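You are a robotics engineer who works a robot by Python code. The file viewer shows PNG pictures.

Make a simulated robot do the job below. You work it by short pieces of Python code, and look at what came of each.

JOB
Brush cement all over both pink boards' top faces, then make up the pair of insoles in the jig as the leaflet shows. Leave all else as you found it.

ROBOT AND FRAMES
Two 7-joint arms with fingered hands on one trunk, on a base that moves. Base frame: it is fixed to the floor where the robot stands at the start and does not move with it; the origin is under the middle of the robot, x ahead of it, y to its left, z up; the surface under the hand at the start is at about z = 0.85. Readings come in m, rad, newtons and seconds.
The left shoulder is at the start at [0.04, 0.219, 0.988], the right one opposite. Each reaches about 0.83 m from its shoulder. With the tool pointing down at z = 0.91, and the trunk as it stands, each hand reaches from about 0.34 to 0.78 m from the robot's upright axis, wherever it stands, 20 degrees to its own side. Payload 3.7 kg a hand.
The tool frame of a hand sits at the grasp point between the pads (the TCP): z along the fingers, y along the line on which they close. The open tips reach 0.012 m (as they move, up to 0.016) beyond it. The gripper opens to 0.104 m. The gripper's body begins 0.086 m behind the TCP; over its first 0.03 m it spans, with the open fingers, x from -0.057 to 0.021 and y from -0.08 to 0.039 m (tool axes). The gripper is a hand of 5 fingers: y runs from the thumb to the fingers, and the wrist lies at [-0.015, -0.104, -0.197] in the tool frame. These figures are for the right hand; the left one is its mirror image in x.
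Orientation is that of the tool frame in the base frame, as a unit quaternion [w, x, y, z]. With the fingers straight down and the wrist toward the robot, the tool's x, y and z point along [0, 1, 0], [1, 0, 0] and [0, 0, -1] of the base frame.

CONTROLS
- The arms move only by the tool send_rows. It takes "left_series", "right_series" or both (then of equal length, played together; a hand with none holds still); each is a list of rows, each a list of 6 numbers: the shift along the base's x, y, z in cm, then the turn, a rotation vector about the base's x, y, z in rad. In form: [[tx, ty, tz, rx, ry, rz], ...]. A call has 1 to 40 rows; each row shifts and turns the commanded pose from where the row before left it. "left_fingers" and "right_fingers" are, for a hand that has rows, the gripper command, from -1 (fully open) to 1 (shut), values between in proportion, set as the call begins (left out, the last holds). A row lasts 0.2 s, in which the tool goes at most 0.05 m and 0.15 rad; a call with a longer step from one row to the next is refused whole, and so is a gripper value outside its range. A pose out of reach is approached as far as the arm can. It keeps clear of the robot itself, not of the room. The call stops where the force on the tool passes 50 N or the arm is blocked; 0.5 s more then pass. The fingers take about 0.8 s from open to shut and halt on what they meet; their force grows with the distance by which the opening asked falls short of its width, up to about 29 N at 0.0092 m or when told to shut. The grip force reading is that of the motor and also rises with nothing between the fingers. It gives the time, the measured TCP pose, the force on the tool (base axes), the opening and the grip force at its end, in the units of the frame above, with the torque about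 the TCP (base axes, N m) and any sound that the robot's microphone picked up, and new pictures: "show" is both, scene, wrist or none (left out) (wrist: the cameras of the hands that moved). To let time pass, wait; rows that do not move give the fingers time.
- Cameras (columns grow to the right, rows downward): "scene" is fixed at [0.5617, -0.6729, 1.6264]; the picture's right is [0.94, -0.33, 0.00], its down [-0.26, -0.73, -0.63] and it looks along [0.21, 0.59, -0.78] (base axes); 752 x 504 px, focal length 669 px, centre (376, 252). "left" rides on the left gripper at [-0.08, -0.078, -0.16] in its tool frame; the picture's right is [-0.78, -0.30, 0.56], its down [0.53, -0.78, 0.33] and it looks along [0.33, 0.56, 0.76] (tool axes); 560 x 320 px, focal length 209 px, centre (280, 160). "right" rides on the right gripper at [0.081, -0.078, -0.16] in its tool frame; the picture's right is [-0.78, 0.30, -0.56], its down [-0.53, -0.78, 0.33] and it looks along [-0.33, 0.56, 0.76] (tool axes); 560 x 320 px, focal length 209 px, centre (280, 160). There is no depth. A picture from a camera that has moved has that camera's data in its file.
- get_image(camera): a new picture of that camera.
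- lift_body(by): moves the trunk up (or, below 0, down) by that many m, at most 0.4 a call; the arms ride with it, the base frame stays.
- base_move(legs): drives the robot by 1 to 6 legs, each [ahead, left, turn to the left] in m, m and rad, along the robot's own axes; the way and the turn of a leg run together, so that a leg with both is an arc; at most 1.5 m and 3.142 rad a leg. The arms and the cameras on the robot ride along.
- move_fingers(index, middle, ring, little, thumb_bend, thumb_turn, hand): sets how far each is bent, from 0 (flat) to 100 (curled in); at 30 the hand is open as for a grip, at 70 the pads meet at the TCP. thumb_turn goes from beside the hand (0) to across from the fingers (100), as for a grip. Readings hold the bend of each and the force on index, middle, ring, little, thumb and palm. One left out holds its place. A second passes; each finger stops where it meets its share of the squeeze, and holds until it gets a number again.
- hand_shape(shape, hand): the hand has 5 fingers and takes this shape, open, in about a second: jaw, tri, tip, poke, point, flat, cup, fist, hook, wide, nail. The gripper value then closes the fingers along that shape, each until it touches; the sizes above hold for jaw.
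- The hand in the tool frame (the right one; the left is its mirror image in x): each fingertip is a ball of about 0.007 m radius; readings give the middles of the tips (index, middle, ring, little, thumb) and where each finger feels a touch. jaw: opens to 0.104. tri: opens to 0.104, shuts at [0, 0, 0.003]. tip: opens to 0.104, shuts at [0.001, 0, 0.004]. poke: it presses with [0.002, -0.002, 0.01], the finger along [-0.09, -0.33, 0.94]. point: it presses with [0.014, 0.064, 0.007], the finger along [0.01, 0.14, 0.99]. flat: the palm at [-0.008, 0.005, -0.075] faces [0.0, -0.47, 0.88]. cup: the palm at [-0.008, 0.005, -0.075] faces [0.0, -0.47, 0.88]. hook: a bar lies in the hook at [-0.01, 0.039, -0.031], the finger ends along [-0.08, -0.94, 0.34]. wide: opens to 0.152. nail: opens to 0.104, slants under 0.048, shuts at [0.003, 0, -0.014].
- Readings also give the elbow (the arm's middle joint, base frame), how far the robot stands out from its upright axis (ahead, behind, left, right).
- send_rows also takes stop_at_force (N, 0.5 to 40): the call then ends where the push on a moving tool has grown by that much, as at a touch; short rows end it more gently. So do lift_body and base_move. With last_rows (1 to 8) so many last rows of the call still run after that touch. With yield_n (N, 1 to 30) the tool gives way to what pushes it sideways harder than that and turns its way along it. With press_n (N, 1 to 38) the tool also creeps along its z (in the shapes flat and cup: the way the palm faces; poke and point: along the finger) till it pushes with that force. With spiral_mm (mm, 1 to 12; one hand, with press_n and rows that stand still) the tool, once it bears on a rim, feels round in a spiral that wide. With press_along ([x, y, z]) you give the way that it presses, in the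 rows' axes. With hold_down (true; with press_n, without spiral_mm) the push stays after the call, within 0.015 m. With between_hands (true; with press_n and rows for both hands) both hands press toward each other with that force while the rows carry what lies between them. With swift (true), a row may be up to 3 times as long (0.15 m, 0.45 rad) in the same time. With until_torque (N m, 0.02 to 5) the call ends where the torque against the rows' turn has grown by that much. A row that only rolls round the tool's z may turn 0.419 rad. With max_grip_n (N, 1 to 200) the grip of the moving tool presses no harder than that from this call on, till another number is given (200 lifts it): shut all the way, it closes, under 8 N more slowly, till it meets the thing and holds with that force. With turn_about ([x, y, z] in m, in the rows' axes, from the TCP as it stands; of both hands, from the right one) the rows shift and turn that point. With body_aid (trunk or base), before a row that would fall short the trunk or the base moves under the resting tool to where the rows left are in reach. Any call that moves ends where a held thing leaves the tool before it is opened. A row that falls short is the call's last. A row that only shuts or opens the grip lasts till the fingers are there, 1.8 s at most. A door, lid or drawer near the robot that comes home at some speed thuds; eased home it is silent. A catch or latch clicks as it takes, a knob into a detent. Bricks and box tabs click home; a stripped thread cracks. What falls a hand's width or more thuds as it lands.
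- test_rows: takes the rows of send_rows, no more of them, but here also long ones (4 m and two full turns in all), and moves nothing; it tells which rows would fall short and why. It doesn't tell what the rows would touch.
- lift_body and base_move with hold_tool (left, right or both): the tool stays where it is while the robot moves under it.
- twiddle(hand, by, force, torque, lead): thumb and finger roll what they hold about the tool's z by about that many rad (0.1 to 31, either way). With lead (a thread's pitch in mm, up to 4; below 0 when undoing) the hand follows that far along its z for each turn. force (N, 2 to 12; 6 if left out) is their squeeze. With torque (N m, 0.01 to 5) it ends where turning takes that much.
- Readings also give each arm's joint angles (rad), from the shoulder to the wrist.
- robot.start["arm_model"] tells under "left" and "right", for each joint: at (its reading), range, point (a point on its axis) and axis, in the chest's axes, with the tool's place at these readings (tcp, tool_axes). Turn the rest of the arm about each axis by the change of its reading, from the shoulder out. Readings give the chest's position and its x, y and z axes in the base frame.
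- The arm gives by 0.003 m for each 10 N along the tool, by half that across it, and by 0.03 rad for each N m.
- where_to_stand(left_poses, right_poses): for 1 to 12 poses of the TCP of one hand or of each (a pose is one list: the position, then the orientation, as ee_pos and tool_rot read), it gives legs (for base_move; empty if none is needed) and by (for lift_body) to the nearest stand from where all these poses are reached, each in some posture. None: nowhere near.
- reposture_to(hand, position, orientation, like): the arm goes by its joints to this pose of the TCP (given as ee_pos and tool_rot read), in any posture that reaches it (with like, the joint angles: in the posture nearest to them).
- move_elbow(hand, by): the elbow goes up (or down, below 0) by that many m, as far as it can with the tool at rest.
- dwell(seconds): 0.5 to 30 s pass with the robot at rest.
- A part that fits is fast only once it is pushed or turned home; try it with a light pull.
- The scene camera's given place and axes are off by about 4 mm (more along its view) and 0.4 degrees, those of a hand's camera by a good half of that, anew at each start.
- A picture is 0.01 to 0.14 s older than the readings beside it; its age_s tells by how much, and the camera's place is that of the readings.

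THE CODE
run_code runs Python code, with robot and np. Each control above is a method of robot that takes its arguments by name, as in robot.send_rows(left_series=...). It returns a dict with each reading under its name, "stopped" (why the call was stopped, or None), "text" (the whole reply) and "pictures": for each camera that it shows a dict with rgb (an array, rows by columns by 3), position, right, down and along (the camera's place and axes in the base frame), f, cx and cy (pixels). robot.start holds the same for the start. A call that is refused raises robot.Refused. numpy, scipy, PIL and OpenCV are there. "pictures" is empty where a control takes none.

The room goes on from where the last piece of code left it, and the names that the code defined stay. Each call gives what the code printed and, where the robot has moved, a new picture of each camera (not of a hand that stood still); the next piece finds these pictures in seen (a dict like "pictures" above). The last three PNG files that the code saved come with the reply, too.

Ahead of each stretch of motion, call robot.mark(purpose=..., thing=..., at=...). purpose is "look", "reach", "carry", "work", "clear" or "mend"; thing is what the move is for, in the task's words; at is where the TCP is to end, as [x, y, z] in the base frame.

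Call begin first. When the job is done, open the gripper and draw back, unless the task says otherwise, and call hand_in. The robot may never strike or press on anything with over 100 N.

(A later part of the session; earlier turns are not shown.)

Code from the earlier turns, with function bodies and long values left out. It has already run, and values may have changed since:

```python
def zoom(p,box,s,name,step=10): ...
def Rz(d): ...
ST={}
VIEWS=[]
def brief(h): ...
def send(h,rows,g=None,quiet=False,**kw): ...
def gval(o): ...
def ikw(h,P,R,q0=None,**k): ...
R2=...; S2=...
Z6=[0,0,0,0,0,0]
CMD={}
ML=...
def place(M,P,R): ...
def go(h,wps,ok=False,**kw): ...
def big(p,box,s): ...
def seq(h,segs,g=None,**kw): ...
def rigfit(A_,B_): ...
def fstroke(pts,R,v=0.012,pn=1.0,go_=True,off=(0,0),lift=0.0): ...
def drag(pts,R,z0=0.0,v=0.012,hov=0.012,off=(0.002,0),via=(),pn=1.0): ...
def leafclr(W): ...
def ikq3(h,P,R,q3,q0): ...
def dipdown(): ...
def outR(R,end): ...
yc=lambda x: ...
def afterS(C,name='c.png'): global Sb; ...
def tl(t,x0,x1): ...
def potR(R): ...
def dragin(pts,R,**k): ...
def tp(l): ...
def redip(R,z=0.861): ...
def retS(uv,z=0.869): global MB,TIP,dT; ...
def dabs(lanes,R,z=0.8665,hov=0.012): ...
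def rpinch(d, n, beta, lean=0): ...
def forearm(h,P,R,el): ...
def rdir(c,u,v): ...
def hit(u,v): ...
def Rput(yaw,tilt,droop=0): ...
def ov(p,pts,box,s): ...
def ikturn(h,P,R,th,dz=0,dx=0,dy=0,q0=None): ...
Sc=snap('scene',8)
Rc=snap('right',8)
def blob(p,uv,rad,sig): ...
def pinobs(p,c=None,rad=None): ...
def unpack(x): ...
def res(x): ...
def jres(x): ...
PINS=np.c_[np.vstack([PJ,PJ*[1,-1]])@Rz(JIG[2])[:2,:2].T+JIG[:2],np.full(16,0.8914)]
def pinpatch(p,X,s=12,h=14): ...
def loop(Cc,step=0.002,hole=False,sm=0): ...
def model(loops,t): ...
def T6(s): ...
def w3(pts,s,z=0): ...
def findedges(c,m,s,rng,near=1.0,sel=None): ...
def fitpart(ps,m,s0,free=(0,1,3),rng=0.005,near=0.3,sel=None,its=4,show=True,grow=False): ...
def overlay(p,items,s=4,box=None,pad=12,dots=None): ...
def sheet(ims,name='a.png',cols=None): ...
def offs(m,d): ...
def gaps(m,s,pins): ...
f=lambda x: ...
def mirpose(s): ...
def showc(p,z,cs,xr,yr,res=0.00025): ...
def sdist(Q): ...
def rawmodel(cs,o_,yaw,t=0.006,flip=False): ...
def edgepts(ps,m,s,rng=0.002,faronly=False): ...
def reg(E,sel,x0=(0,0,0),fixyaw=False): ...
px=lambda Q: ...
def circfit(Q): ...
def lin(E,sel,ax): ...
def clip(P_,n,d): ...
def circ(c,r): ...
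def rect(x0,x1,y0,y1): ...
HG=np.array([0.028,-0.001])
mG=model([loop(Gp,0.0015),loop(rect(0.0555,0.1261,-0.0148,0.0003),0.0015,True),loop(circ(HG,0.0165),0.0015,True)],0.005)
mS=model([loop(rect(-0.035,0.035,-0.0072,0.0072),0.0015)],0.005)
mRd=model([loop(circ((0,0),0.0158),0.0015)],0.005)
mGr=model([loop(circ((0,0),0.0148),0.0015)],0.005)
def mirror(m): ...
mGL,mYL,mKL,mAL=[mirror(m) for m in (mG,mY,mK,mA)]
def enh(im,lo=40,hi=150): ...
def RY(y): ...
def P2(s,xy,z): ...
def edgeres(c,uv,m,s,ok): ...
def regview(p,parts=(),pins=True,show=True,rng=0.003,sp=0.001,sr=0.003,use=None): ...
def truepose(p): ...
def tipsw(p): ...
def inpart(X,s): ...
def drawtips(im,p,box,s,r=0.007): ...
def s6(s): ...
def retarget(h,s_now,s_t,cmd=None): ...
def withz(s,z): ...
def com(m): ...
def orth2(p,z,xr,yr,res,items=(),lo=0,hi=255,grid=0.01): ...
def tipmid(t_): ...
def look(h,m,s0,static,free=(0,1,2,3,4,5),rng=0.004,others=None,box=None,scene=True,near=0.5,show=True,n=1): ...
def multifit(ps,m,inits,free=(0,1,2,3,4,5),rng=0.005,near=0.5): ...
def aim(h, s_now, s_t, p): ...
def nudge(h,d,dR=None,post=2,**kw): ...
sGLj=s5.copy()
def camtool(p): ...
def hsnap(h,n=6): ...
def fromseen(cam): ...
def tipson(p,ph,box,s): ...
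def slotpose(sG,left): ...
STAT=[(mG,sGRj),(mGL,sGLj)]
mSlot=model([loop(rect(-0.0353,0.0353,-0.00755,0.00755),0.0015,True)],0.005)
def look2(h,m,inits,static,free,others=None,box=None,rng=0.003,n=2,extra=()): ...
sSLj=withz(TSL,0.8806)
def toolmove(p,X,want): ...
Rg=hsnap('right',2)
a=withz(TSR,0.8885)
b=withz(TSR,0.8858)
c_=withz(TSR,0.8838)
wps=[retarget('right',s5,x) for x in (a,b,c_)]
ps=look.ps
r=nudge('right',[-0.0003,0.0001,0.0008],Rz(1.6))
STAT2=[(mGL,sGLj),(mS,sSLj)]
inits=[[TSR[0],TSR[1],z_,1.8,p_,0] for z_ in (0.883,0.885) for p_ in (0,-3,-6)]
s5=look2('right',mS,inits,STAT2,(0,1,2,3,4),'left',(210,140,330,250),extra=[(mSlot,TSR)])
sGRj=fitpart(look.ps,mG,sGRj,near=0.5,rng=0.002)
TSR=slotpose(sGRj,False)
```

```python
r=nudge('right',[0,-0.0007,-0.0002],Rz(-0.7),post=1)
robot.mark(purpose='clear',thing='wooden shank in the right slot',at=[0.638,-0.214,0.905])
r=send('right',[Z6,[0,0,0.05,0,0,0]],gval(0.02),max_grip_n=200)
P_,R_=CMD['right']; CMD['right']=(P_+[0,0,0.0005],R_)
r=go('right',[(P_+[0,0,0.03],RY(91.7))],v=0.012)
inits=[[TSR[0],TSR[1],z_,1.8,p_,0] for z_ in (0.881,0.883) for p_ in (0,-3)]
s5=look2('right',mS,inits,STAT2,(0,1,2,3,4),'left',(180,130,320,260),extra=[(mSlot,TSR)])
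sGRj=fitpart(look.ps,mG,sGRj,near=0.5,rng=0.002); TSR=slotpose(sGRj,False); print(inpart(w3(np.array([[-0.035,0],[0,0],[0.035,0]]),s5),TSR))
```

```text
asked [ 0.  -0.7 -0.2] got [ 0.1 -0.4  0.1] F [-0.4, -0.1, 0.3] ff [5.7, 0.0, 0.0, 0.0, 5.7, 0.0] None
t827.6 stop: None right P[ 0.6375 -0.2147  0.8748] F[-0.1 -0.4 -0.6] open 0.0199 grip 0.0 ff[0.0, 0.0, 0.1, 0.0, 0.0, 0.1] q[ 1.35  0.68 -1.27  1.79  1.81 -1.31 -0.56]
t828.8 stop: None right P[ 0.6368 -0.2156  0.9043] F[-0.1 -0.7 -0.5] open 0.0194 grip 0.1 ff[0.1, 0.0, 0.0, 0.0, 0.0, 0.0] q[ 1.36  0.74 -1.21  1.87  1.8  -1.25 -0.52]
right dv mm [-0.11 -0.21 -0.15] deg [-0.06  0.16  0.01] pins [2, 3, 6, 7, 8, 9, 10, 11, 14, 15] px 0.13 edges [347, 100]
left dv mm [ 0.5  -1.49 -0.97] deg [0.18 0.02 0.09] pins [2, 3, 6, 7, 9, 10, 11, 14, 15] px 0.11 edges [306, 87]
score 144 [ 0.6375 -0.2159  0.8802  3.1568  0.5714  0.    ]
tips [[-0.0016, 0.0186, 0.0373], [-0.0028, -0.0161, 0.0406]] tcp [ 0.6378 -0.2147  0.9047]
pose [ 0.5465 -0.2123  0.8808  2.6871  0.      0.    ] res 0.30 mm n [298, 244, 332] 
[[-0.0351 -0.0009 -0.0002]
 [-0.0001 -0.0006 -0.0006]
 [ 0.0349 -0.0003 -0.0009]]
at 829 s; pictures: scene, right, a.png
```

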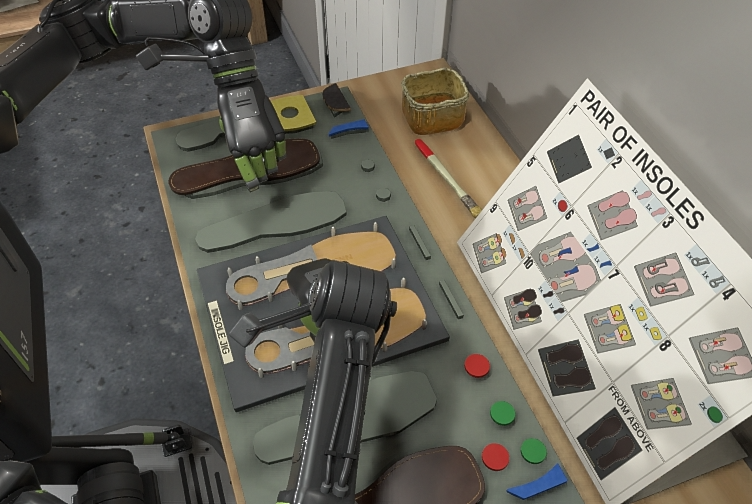

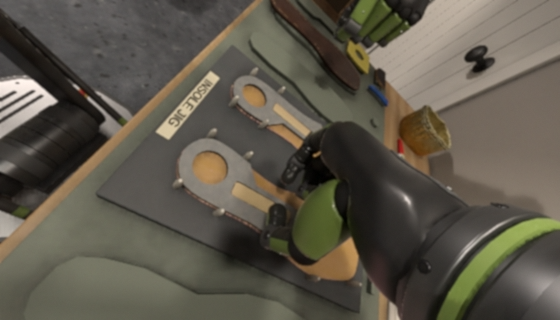

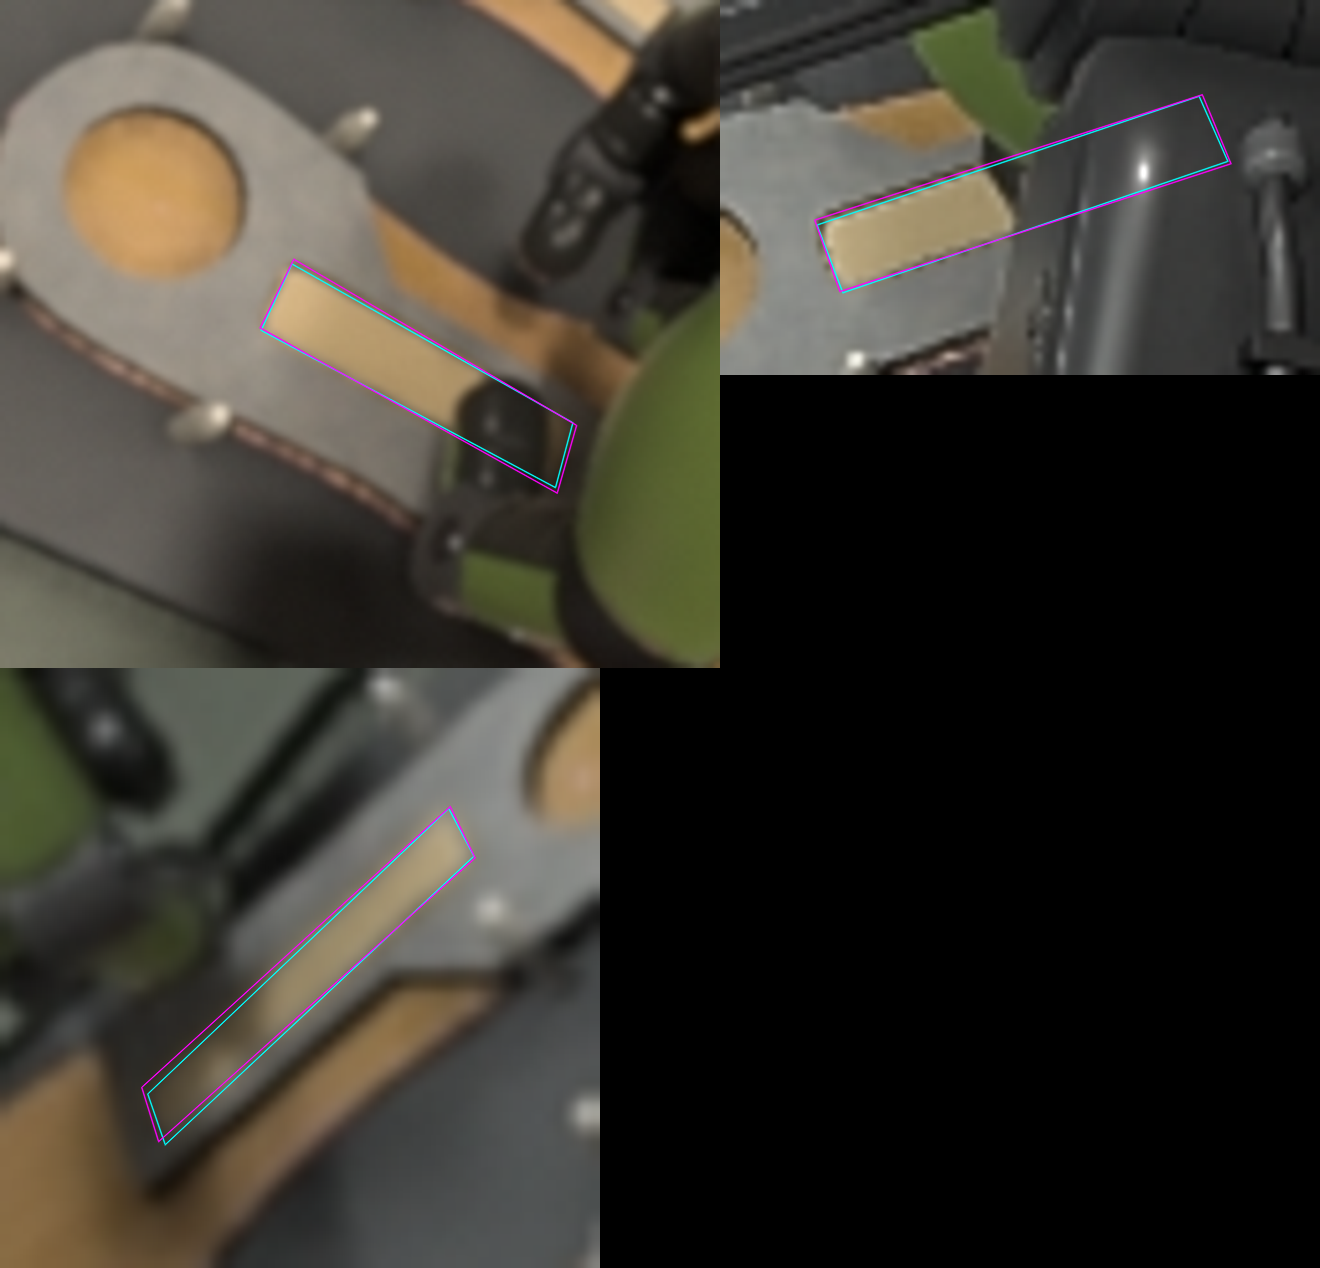

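```python
sSRj=withz(s5,0.8806); sSRj[4]=0
mRd['col']=[170,45,40]; mGr['col']=[55,130,65]; mRd['ct']=mGr['ct']=0.12
D1=fitpart([S2,Sc,R2,Rc,VIEWS[4],Rg],mRd,[0.8235,-0.3147,0.872,0],free=(0,1,2),rng=0.003)
D2=fitpart([S2,Sc,R2,Rc,VIEWS[4]],mRd,[0.7963,-0.4285,0.863,0],free=(0,1,2),rng=0.003)
HR=P2(sGRj,HG,0.8808); HL=P2(sGLj,HG*[1,-1],0.8808); print(HR,HL)
q0=np.array(ST['right_joint angles'])
for nm,X in(('red1',D1[:3]),('red2',D2[:3]),('HR',HR),('HL',HL)):
    for yw in(-70,-60,-45,0,20,45,98):
        q,e,mg,el=ikw('right',X-[0,0,0.009],RY(yw),q0); print(nm,yw,'e%.3f mg%.2f'%(e,mg),np.round(q,2),np.round(el,2))
```

```text
pose [ 0.8234 -0.3148  0.8715  0.      0.      0.    ] res 0.16 mm n [66, 0, 66, 66, 66, 40] 
pose [ 0.7961 -0.4286  0.8627  0.      0.      0.    ] res 0.23 mm n [66, 66, 59, 53, 61] 
[ 0.5745 -0.212   0.8808] [ 0.5714 -0.1008  0.8808]
red1 -70 e0.000 mg0.29 [ 1.7   0.28 -1.87  1.18  1.23 -1.72  2.11] [ 0.57 -0.43  1.11]
red1 -60 e0.000 mg0.33 [ 1.67  0.35 -1.8   1.29  1.13 -1.68  1.99] [ 0.57 -0.45  1.1 ]
red1 -45 e0.000 mg0.39 [ 1.61  0.45 -1.68  1.42  0.99 -1.61  1.78] [ 0.56 -0.48  1.09]
red1 0 e0.000 mg0.75 [ 1.41  0.68 -1.39  1.59  0.93 -1.26  0.97] [ 0.52 -0.55  1.04]
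red1 20 e0.000 mg0.92 [ 1.38  0.73 -1.34  1.54  1.13 -1.09  0.51] [ 0.51 -0.56  1.03]
red1 45 e0.000 mg0.95 [ 1.35  0.71 -1.26  1.37  1.48 -1.06 -0.17] [ 0.51 -0.56  1.03]
red1 98 e0.000 mg0.44 [ 1.45  0.39 -1.26  0.65  1.93 -1.57 -1.45] [ 0.56 -0.47  1.05]
red2 -70 e0.000 mg0.31 [ 1.67  0.62 -1.81  1.45  1.1  -1.7   2.05] [ 0.53 -0.53  1.1 ]
red2 -60 e0.000 mg0.34 [ 1.61  0.69 -1.72  1.53  1.   -1.67  1.9 ] [ 0.52 -0.55  1.08]
red2 -45 e0.000 mg0.42 [ 1.51  0.78 -1.57  1.63  0.88 -1.58  1.65] [ 0.5  -0.57  1.06]
red2 0 e0.000 mg0.82 [ 1.32  0.98 -1.31  1.69  1.   -1.15  0.78] [ 0.46 -0.62  1.03]
red2 20 e0.000 mg0.91 [ 1.3   1.   -1.27  1.6   1.27 -1.02  0.27] [ 0.45 -0.62  1.03]
red2 45 e0.000 mg0.93 [ 1.27  0.96 -1.18  1.4   1.63 -1.08 -0.42] [ 0.46 -0.61  1.02]
red2 98 e0.000 mg0.37 [ 1.43  0.63 -1.3   0.72  2.   -1.64 -1.6 ] [ 0.53 -0.53  1.04]
HR -70 e0.000 mg0.05 [ 2.18  0.02 -2.13  2.02  1.86 -1.51  2.95] [ 0.53 -0.35  1.25]
HR -60 e0.000 mg0.12 [ 2.14  0.07 -2.08  2.09  1.73 -1.55  2.88] [ 0.54 -0.37  1.24]
HR -45 e0.000 mg0.26 [ 2.08  0.15 -2.03  2.2   1.53 -1.58  2.74] [ 0.54 -0.39  1.22]
HR 0 e0.000 mg0.07 [ 1.8   0.52 -1.81  2.44  1.   -1.58  1.98] [ 0.54 -0.5   1.14]
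HR 20 e0.000 mg0.05 [ 1.55  0.7  -1.58  2.47  0.9  -1.48  1.46] [ 0.52 -0.55  1.07]
HR 45 e0.000 mg0.10 [ 1.37  0.84 -1.39  2.41  1.04 -1.23  0.83] [ 0.49 -0.59  1.03]
HR 98 e0.000 mg0.43 [ 1.29  0.81 -1.26  2.08  1.75 -1.18 -0.5 ] [ 0.49 -0.58  1.02]
HL -70 e0.000 mg0.07 [ 2.08 -0.27 -2.01  1.66  1.94 -1.64  2.93] [ 0.53 -0.26  1.22]
HL -60 e0.000 mg0.15 [ 2.07 -0.24 -1.98  1.74  1.83 -1.64  2.85] [ 0.53 -0.27  1.21]
HL -45 e0.000 mg0.22 [ 2.05 -0.18 -1.94  1.86  1.66 -1.62  2.72] [ 0.54 -0.29  1.21]
HL 0 e0.000 mg0.35 [ 1.87  0.09 -1.82  2.17  1.13 -1.54  2.13] [ 0.57 -0.37  1.17]
HL 20 e0.000 mg0.28 [ 1.69  0.26 -1.7   2.24  0.96 -1.49  1.7 ] [ 0.57 -0.42  1.11]
HL 45 e0.000 mg0.28 [ 1.48  0.42 -1.51  2.24  0.95 -1.32  1.09] [ 0.56 -0.47  1.05]
HL 98 e0.000 mg0.56 [ 1.35  0.46 -1.35  1.96  1.59 -1.13 -0.26] [ 0.55 -0.49  1.02]
at 829 s; pictures: none, as the robot has not moved
```

```python
Rr_=RY(55); tg=D1[:3]-Rr_@np.array([0.002,-0.001,-0.0105])
robot.mark(purpose='reach',thing='red disc for the right heel',at=[float(x) for x in tg])
r=seq('right',[([((0.70,-0.25,0.925),RY(80)),(tg+[-0.01,0.003,0.04],Rr_),(tg+[0,0,0.02],Rr_)],dict(v=0.03,w=0.12,blend=0.015)),([(tg+[0,0,0.009],Rr_)],dict(v=0.004))],g=gval(0.043))
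print(ST['right_fingertips'])
Rg=hsnap('right',2); regview(Rg,[(mRd,D1)],rng=0.004); Pn,Rn=truepose(Rg); print(Pn,Rn.T@(D1[:3]-Pn),inpart(tipsw(Rg)[[0,4]],D1))
bx=(220,130,340,260); sheet([drawtips(overlay(Rg,[(mRd,D1)],7,bx),Rg,bx,7,0.006)])
```

```text
t831.7 stop: None right P[ 0.8259 -0.3167  0.8688] F[ 0.1 -0.8  0.1] open 0.0424 grip 0.0 ff[0.0, 0.0, 0.0, 0.1, 0.0, 0.1] q[ 1.38  0.69 -1.26  1.27  1.64 -1.11 -0.45]
[[0.0016, 0.0278, -0.0137], [-0.0092, -0.004, -0.0484], [-0.0247, -0.0066, -0.0548], [-0.0363, -0.0082, -0.0622], [0.0007, -0.0281, -0.0147]]
right dv mm [ 0.23  0.88 -0.13] deg [ 0.05  0.06 -0.02] pins [8, 9, 12] px 0.21 edges [65]
[ 0.8252 -0.3162  0.8684] [ 0.0023  0.0001 -0.0031] [[ 0.0165  0.0223  0.0106]
 [-0.0147 -0.0241  0.0115]]
at 832 s; pictures: scene, right, a.png
```

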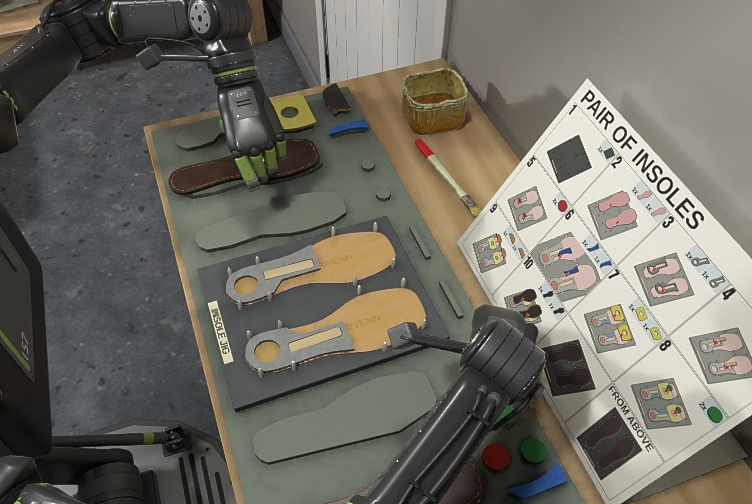

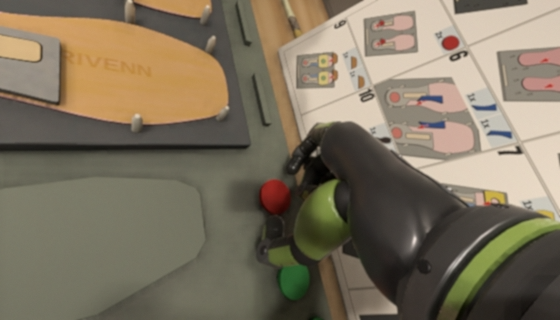

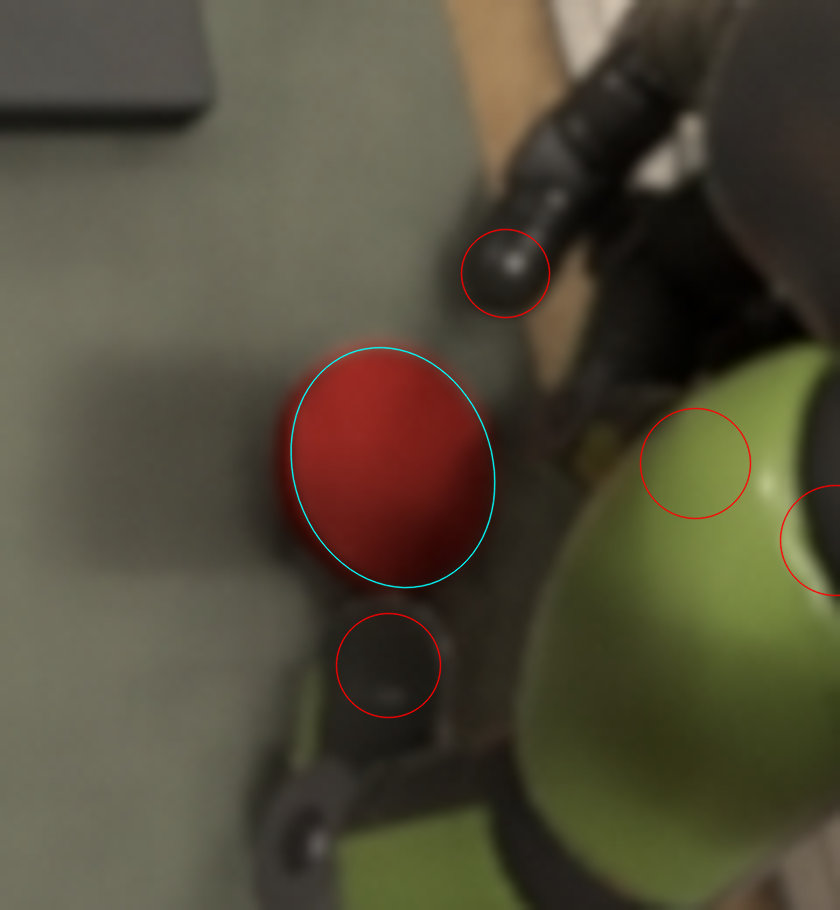

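```python
D1[2]=0.8725; regview(Rg,[]); D1=fitpart([Rg],mRd,D1,free=(0,1),rng=0.003,near=0.15)
d=toolmove(Rg,D1[:3],[0.0015,-0.0005,-0.0098]); Pc,Rr_=CMD['right']; print(d)
r=go('right',[(Pc+d*[1,1,0.4],Rr_),(Pc+d,Rr_)],v=0.003,blend=0.001,post=1,stop_at_force=2.0); print(r.get('right_touch'))
r=send('right',[Z6]*3,1.0,max_grip_n=5)
print(ST['right_fingertips'],r.get('right_touch'))
Rg=hsnap('right',2); regview(Rg,[]); sg=fitpart([Rg],mRd,D1,free=(0,1),rng=0.004,near=0.15); Pn,Rn=truepose(Rg); print(Pn,Rn.T@(sg[:3]-Pn))
sheet([drawtips(overlay(Rg,[(mRd,sg)],7,bx),Rg,bx,7,0.006)])
```

```text
right dv mm [ 0.38  1.04 -0.11] deg [0.03 0.02 0.02] pins [8, 9, 12] px 0.28 edges []
pose [ 0.8228 -0.3148  0.8725  0.      0.      0.    ] res 0.06 mm n [64] 
[-0.0011  0.0009 -0.0057]
t833.0 stop: None right P[ 0.8241 -0.314   0.8618] F[-0.4 -1.2 -0.3] open 0.0424 grip 0.2 ff[0.1, 0.1, 0.0, 0.0, 0.0, 0.0] q[ 1.36  0.69 -1.26  1.28  1.63 -1.1  -0.44]
None
t834.7 stop: None right P[ 0.8241 -0.3161  0.864 ] F[-0.4  0.4  1.4] open 0.0247 grip 5.0 ff[7.0, 0.1, 0.1, 0.0, 7.6, 0.0] q[ 1.36  0.69 -1.26  1.28  1.63 -1.1  -0.44]
[[0.0029, 0.0165, -0.013], [-0.008, -0.0046, -0.0499], [-0.0242, -0.007, -0.0575], [-0.0353, -0.0085, -0.0638], [0.0015, -0.0259, -0.0134]] [[0.0001, 0.0106, -0.0075], None, None, None, [-0.0025, -0.0212, -0.0069]]
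right dv mm [-0.22  1.62 -0.96] deg [-0.04 -0.01  0.13] pins [8, 9, 12] px 0.14 edges []
pose [ 0.8207 -0.3179  0.8725  0.      0.      0.    ] res 0.08 mm n [57] 
[ 0.8241 -0.3142  0.8626] [ 0.0006 -0.005  -0.0099]
at 835 s; pictures: scene, right, a.png
```

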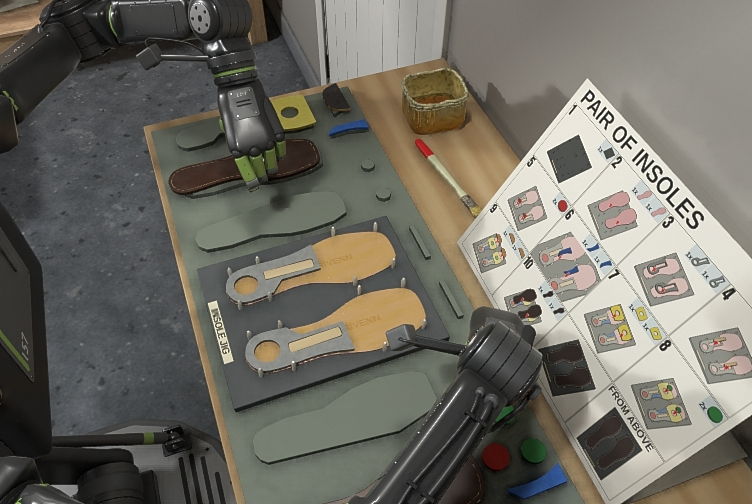

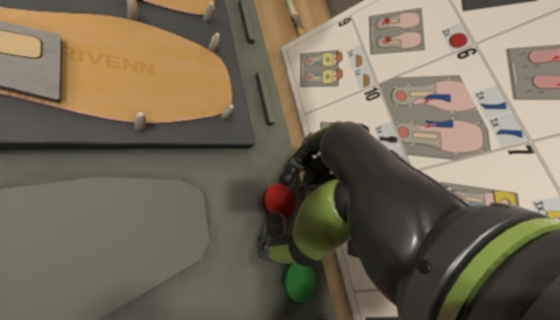

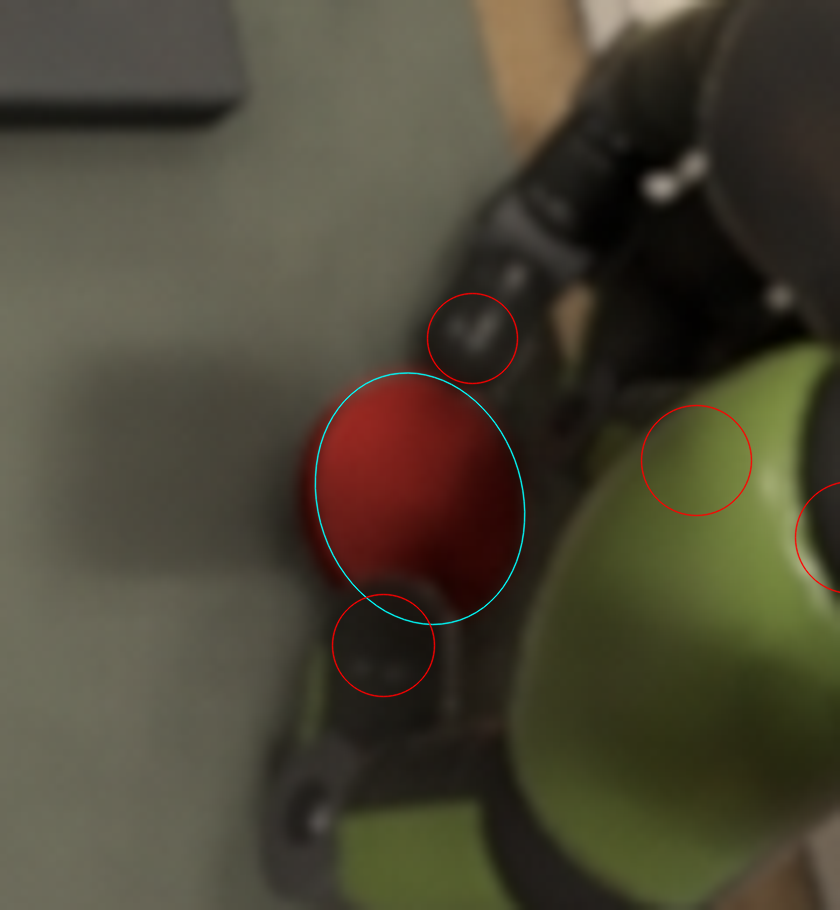

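```python
inh=Rn.T@(sg[:3]-Pn); drift=Pn-CMD['right'][0]; print(drift)
Rt=RY(94); Pt=np.r_[HR[:2],0.8895]-Rt@inh-drift*0.7
# clearance of the folded fingers to the pins
MRn=ML*[-1,1,1,1]; PC=np.vstack([np.c_[PINS[:,:2],np.full(16,z_),np.full(16,0.0025)] for z_ in (0.88,0.885,0.89)])
W=place(MRn,Pt-[0,0,0.006],Rt); D_=np.linalg.norm(W[:,None,:3]-PC[None,:,:3],axis=2)-W[:,None,3]-PC[None,:,3]; i,j=np.unravel_index(D_.argmin(),D_.shape); print(D_.min(),MRn[i],PC[j])
robot.mark(purpose='carry',thing='red disc into the right heel hole',at=[float(x) for x in Pt])
Pc,Rr_=CMD['right']
r=seq('right',[([(Pc+[0,0,0.012],Rr_)],dict(v=0.005,ease=False)),([(Pc+[-0.005,0,0.048],Rr_),(Pt+[0.03,-0.01,0.035],Rz(-4)@Rt),(Pt+[0,0,0.018],Rt)],dict(v=0.03,w=0.12,blend=0.02)),([(Pt+[0,0,0.003],Rt)],dict(v=0.005))])
print(ST['right_fingertips'],r.get('right_touch'))
STAT=[(mG,sGRj),(mGL,sGLj)]; mH=model([loop(circ((0,0),0.0165),0.0015,True)],0.005)
inits=[[HR[0]+x_,HR[1]+y_,0.8925,0,0,0] for x_ in (-0.002,0.002) for y_ in (-0.002,0.002)]
s5=look2('right',mRd,inits,STAT,(0,1,2),'left',(225,150,325,250),extra=[(mH,s6(HR))]); print(HR)
```

```text
[-0.0004  0.0001 -0.0017]
-0.001975480797578867 [-0.029  0.022 -0.026  0.011] [ 0.599  -0.1811  0.89    0.0025]
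t839.1 stop: None right P[ 0.5758 -0.2077  0.8843] F[-0.9  0.  -0.4] open 0.0262 grip 3.3 ff[3.7, 0.0, 0.1, 0.0, 3.8, 0.0] q[ 1.3   0.81 -1.24  2.11  1.72 -1.18 -0.4 ]
[[0.0028, 0.0147, -0.0134], [-0.0085, -0.0033, -0.0543], [-0.0249, -0.006, -0.0606], [-0.0362, -0.0065, -0.0669], [0.0008, -0.0277, -0.015]] [[-0.0007, 0.0097, -0.0081], None, None, None, [-0.0022, -0.0213, -0.0077]]
right dv mm [-0.09  0.22 -0.56] deg [-0.2  -0.    0.01] pins [2, 3, 7, 11, 15] px 0.32 edges [188, 159]
left dv mm [-0.2  -0.6  -0.47] deg [ 0.25 -0.01  0.03] pins [2, 3, 6, 7, 8, 15] px 0.13 edges [328, 298]
score 48 [ 0.5755 -0.2139  0.8943  0.      0.      0.    ]
tips [[-0.004, 0.0211, 0.0024], [0.001, -0.0211, 0.004]] tcp [ 0.5753 -0.2073  0.8833]
[ 0.5745 -0.212   0.8808]
at 839 s; pictures: scene, right, a.png
```

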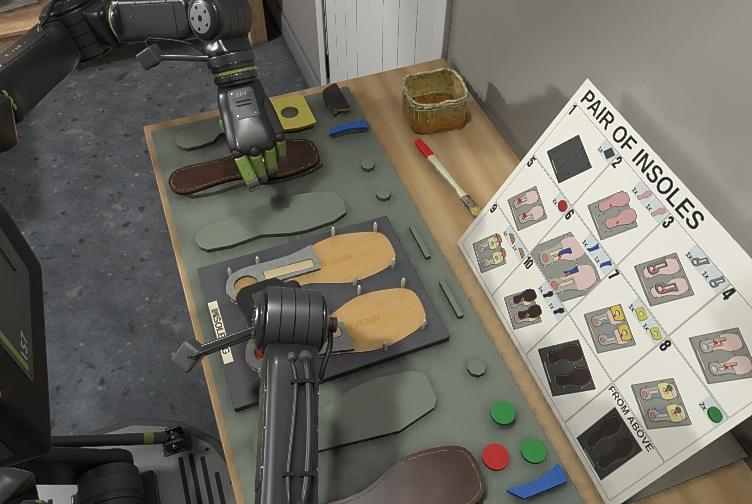

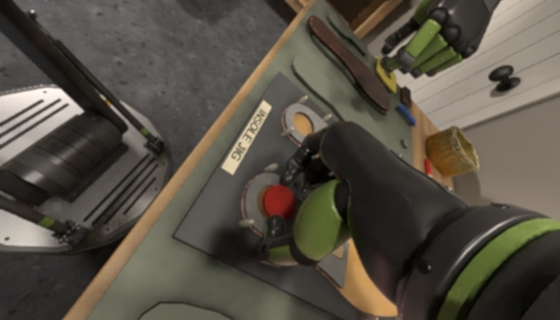

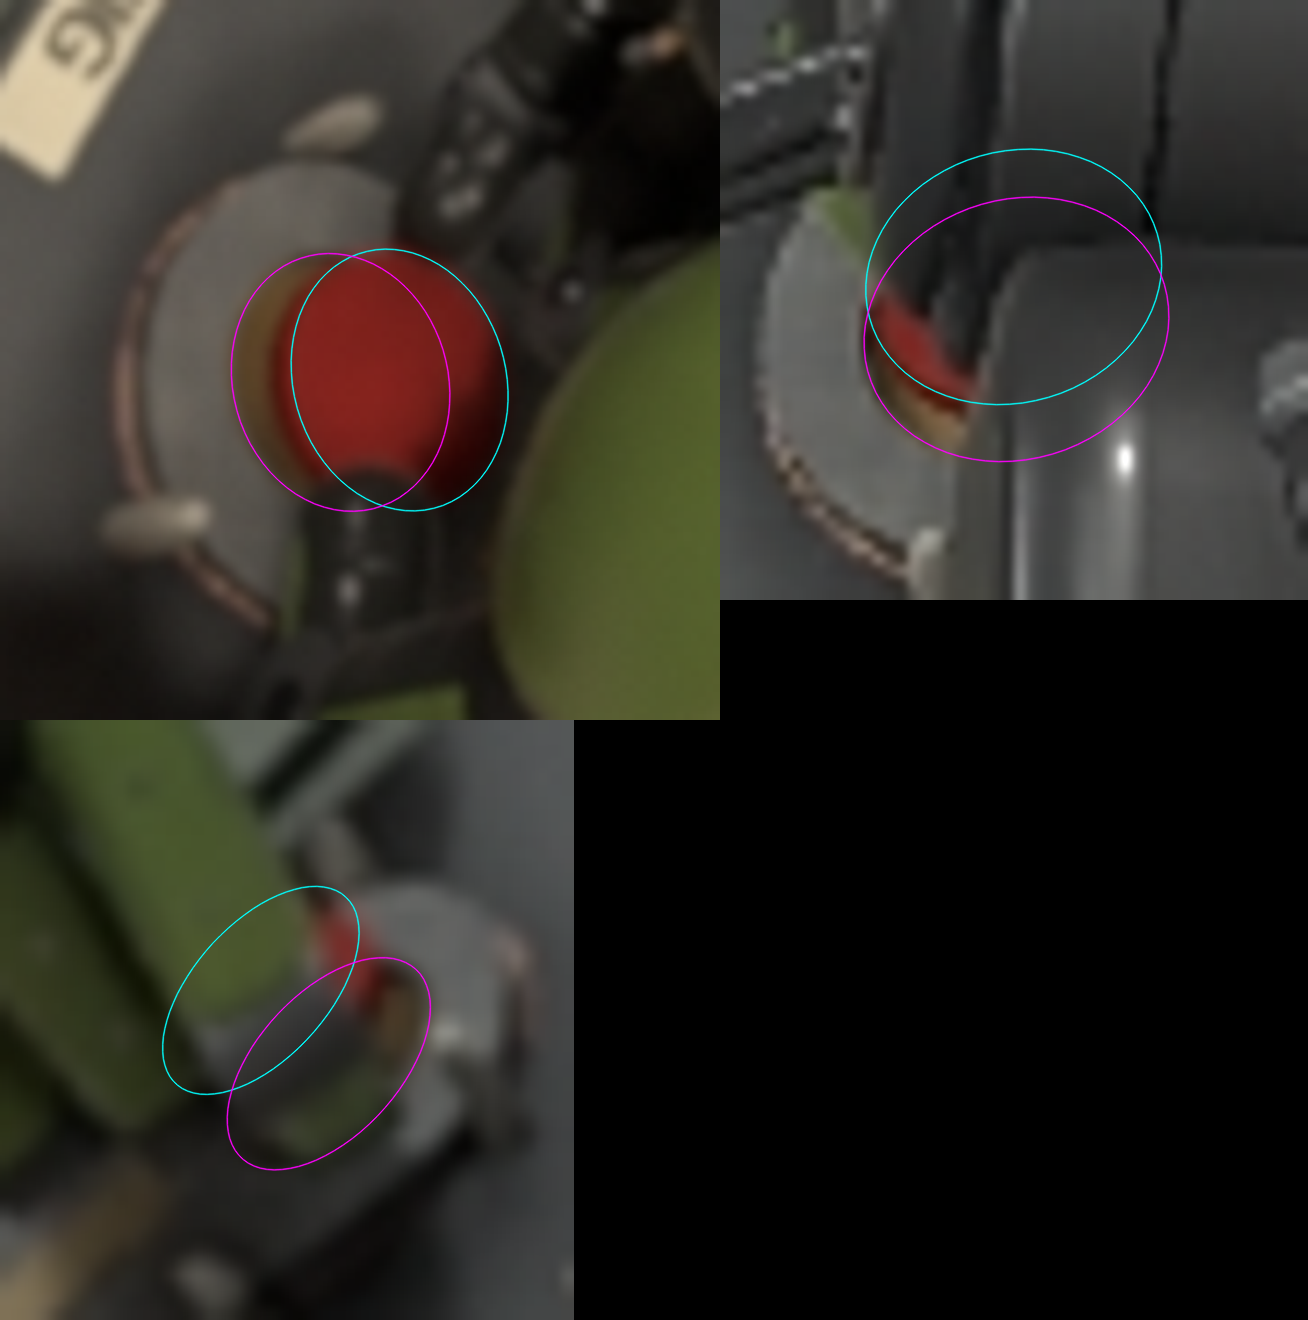

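```python
ps=look.ps
s5=multifit(ps,mRd,[[0.5755,-0.2139,0.8935,0,p_,0] for p_ in (0,-5,-10)],free=(0,1,2,4),rng=0.003)
s5a=np.array([0.5753,-0.2136,0.8938,0,0,0]); a=np.array([HR[0]+0.0003,HR[1],0.8885,0,-6,0])
r=go('right',[retarget('right',s5a,a)],v=0.002,w=0.04,post=1,stop_at_force=2.0); print(ST['right_fingertips'],r.get('right_touch'))
inits=[[HR[0],HR[1],0.8885,0,p_,0] for p_ in (-6,-12)]
s5=look2('right',mRd,inits,STAT,(0,1,2,4),'left',(225,150,325,250),extra=[(mH,s6(HR))]); print(HR)
```

```text
score 55 [ 0.5759 -0.2133  0.8932  0.     -3.2817  0.    ]
t840.3 stop: None right P[ 0.5766 -0.2061  0.8767] F[ 0.6  0.4 -0.1] open 0.0262 grip 3.1 ff[3.7, 0.0, 0.0, 0.1, 3.8, 0.0] q[ 1.29  0.83 -1.25  2.18  1.61 -1.13 -0.37]
[[0.0028, 0.0147, -0.0134], [-0.0085, -0.0033, -0.0543], [-0.0249, -0.006, -0.0606], [-0.0362, -0.0065, -0.0669], [0.0008, -0.0277, -0.015]] [[-0.0016, 0.01, -0.0086], None, None, None, [-0.0018, -0.0219, -0.0085]]
right dv mm [-0.63  0.32  0.45] deg [-0.12 -0.08 -0.12] pins [2, 3, 6, 7, 11, 15] px 0.32 edges [183, 152]
left dv mm [-0.25 -0.59 -0.56] deg [0.23 0.03 0.07] pins [2, 3, 6, 7, 8, 9, 15] px 0.13 edges [278, 294]
score 53 [ 0.5751 -0.2121  0.8875  0.     -8.8875  0.    ]
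tips [[-0.0038, 0.0207, 0.0035], [0.0013, -0.0215, 0.0047]] tcp [ 0.5759 -0.2058  0.8774]
[ 0.5745 -0.212   0.8808]
at 840 s; pictures: scene, right, a.png
```

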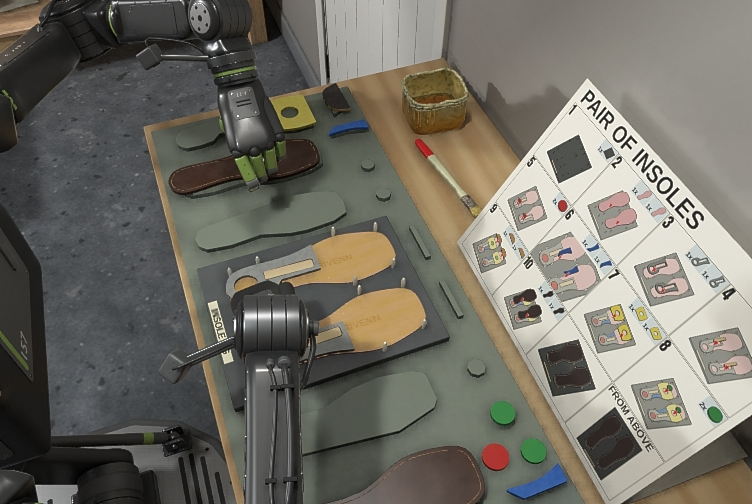

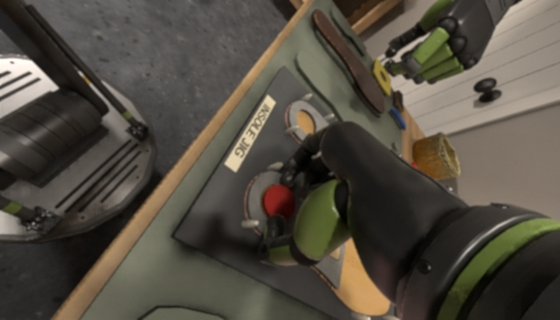

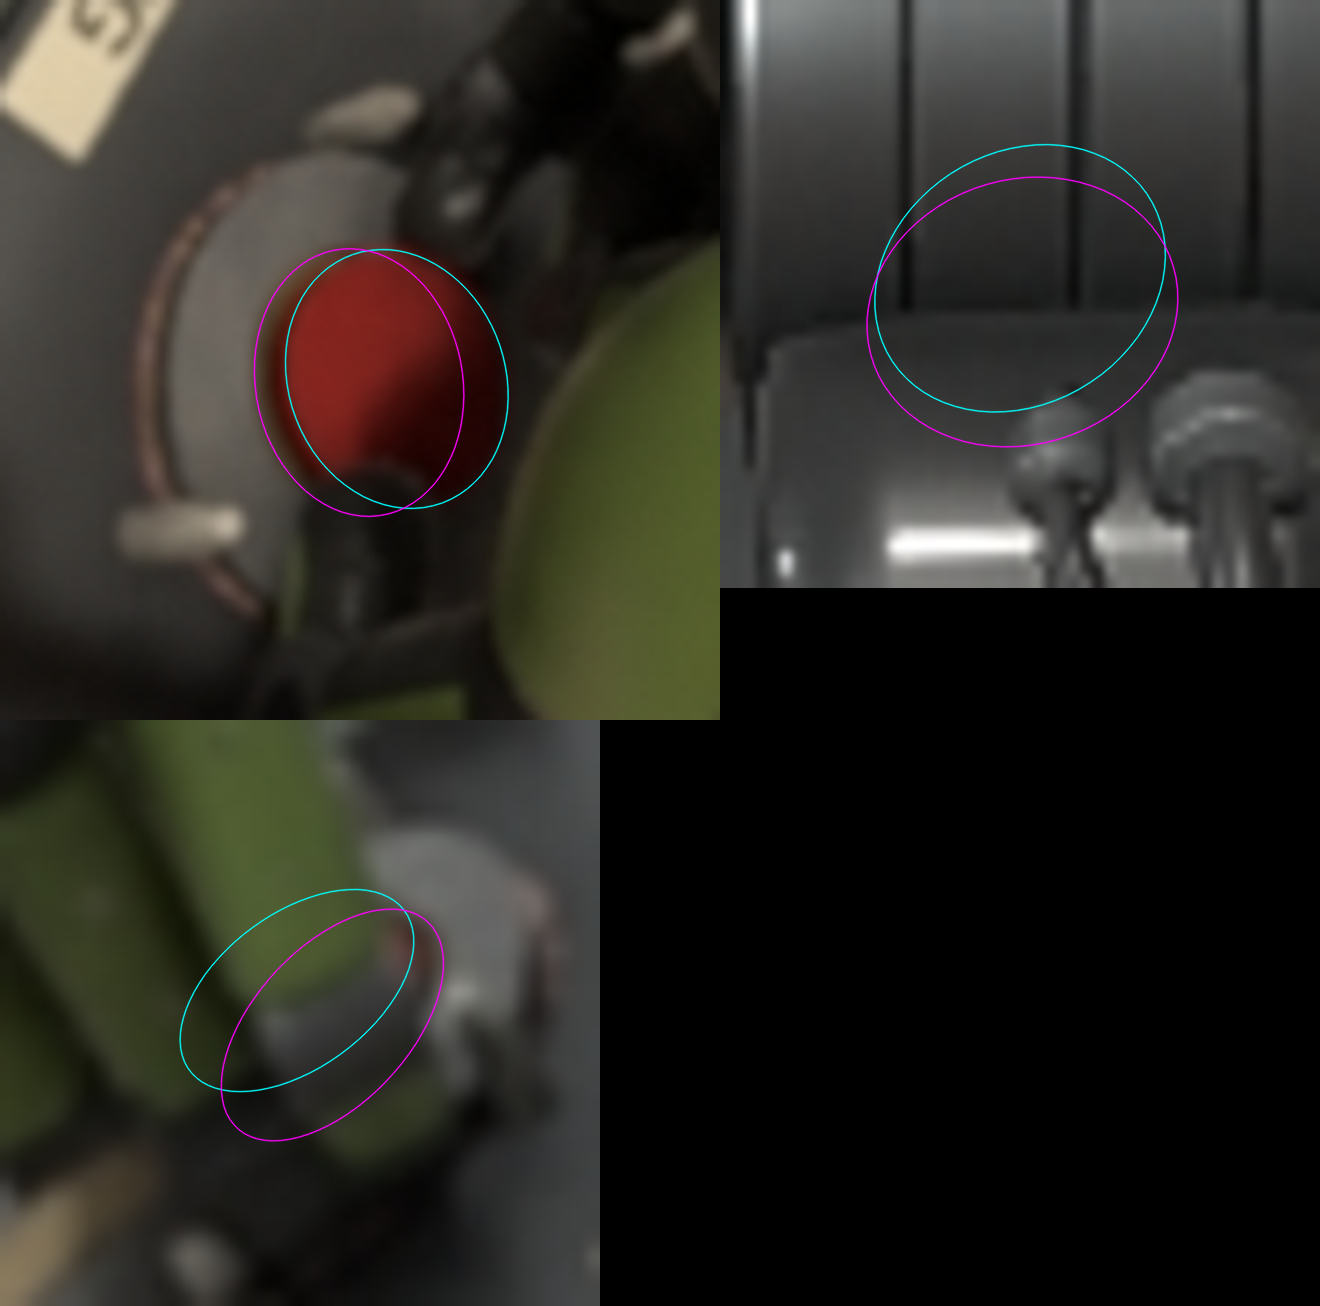

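```python
print(brief('right')); print(CMD['right'])
robot.mark(purpose='carry',thing='red disc',at=[0.5754,-0.2058,0.8735])
r=nudge('right',(-0.0005,0,-0.004),stop_at_force=2)
s5b=look2('right',mRd,[np.r_[0.5746,-0.2121,0.8835,0,-9,0],np.r_[0.5746,-0.2121,0.8835,0,-3,0]],STAT,(0,1,2,4,5),others='left',box=(165,110,345,270))
```

```text
right P[ 0.5766 -0.2061  0.8767] F[ 0.6  0.4 -0.1] open 0.0262 grip 3.1 ff[3.7, 0.0, 0.0, 0.1, 3.8, 0.0] q[ 1.29  0.83 -1.25  2.18  1.61 -1.13 -0.37]
(array([ 0.5757, -0.2054,  0.8785]), array([[-0.9921, -0.0694,  0.1045],
       [-0.0698,  0.9976,  0.    ],
       [-0.1043, -0.0073, -0.9945]]))
t841.9 stop: stopped in row 5 (right hand): the force on the tool changed by as much as was asked; the commanded pose now lies on the row's line, as far along as the tool got right P[ 0.5743 -0.2069  0.8739] F[ 0.6 -0.9  0.6] open 0.0257 grip 2.8 ff[5.3, 0.0, 0.0, 0.0, 5.0, 0.0] q[ 1.29  0.83 -1.25  2.18  1.61 -1.13 -0.37]
asked [-0.5  0.  -4. ] got [-2.3 -0.8 -2.8] F [0.6, -0.9, 0.6] ff [5.3, 0.0, 0.0, 0.0, 5.0, 0.0] stopped in row 5 (right hand): the force on the tool changed by as much as was asked; the commanded pose now lies on the row's line, as far along as the tool got
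right dv mm [0.64 0.79 1.05] deg [-0.15 -0.01 -0.02] pins [2, 3, 7, 11, 15] px 0.32 edges [172, 149]
left dv mm [-0.19 -0.55 -0.46] deg [ 0.23 -0.04  0.02] pins [2, 3, 6, 7, 8, 15] px 0.10 edges [289, 301]
score 49 [ 0.5733 -0.2129  0.8864  0.     -9.4705 -1.5537]
tips [[-0.0024, 0.021, 0.0031], [0.0016, -0.0208, 0.0035]] tcp [ 0.5755 -0.2063  0.8756]
at 842 s; pictures: scene, a.png
```

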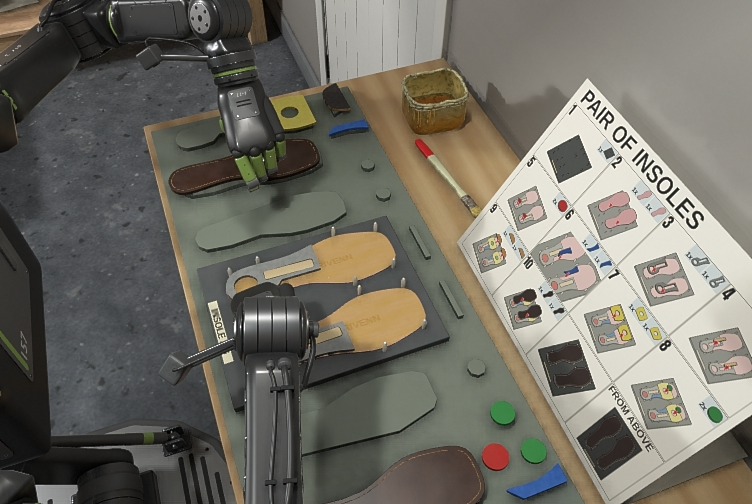

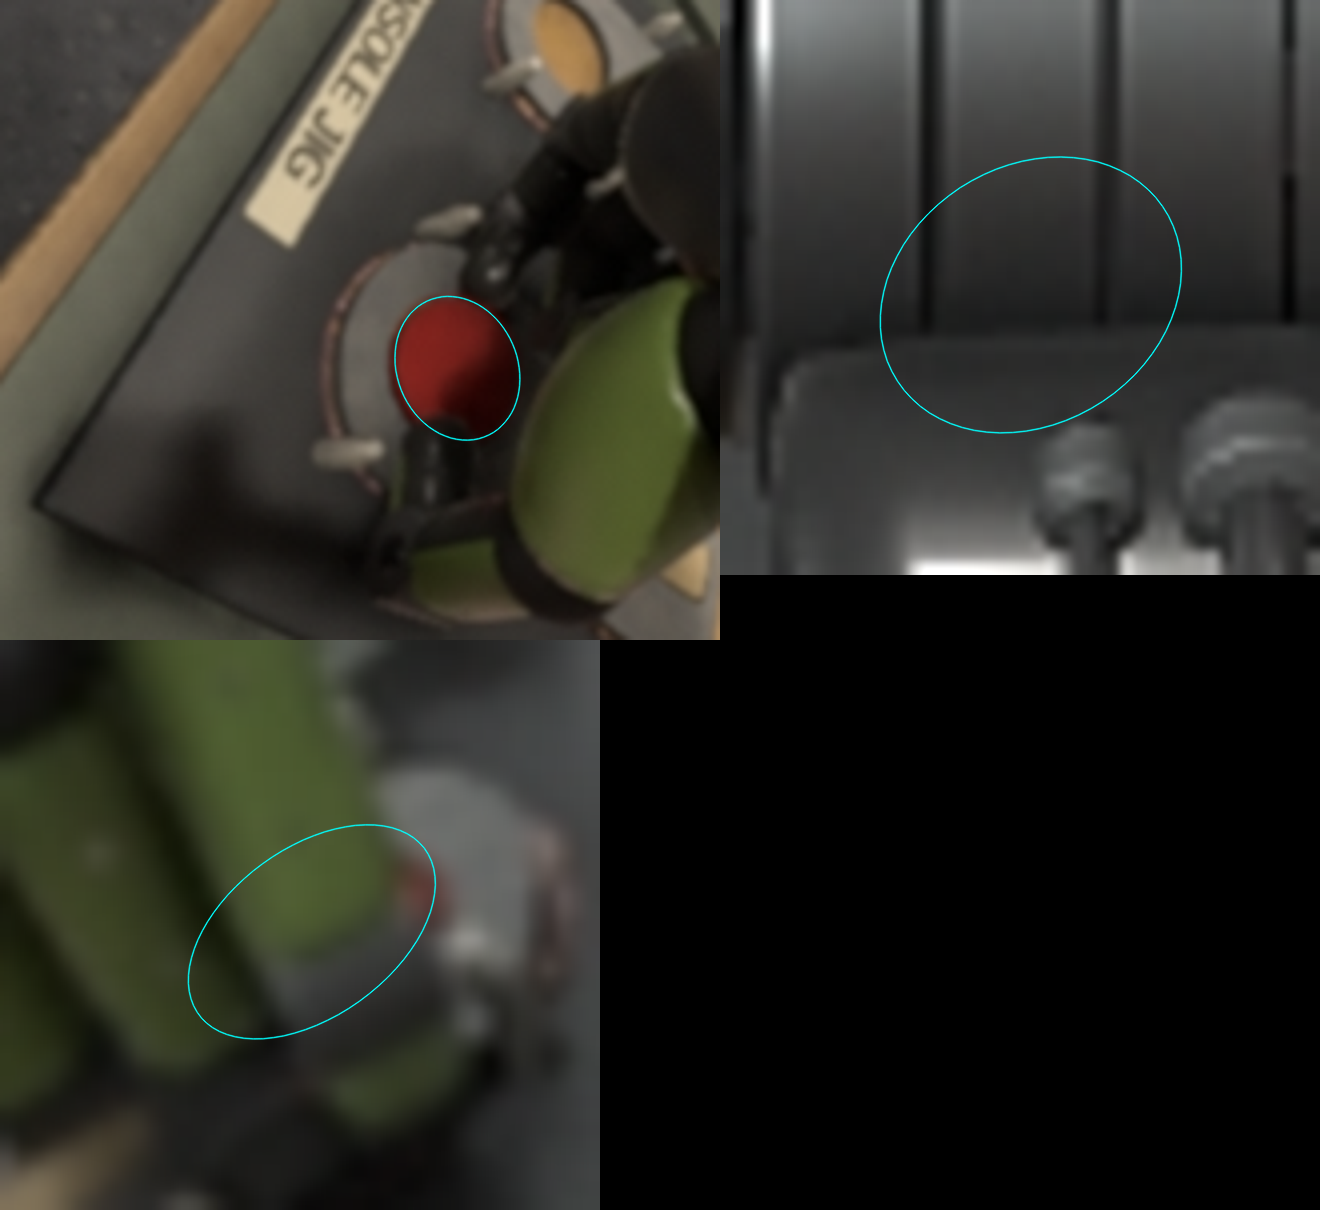

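```python
ph=look.ps[0]
print(mH['polys'][0].mean(0), np.linalg.norm(mH['polys'][0]-mH['polys'][0].mean(0),axis=1).mean())
bx=(235,160,315,235)
sHR=np.r_[0.5745,-0.212,0.8808,0,0,0]
im0=enh(big(ph,bx,9),0,140)
p2=dict(ph); p2['rgb']=enh(ph['rgb'],0,140)
im1=overlay(p2,[(mRd,s5b),(mG,sGRj)],9,bx)
sheet([np.ascontiguousarray(im0),im1])
for z in (0.881,0.883,0.885,0.887):
    fitpart([ph],mRd,np.r_[0.5733,-0.2129,z,0,-8,0],free=(0,1,4,5),near=0.5,grow=True,rng=0.003,its=6)
```

```text
[-0. -0.] 0.0165
pose [ 0.5766 -0.2099  0.881   0.     -9.5598 -1.4608] res 0.18 mm n [58] grow 0.58
pose [ 0.5754 -0.211   0.883   0.     -9.6983 -1.5172] res 0.18 mm n [59] grow 0.36
pose [ 0.5741 -0.2121  0.885   0.     -9.6464 -1.5209] res 0.18 mm n [59] grow 0.14
pose [ 0.5729 -0.2132  0.887   0.     -9.4936 -1.3703] res 0.17 mm n [58] grow -0.07
at 842 s; pictures: a.png
```

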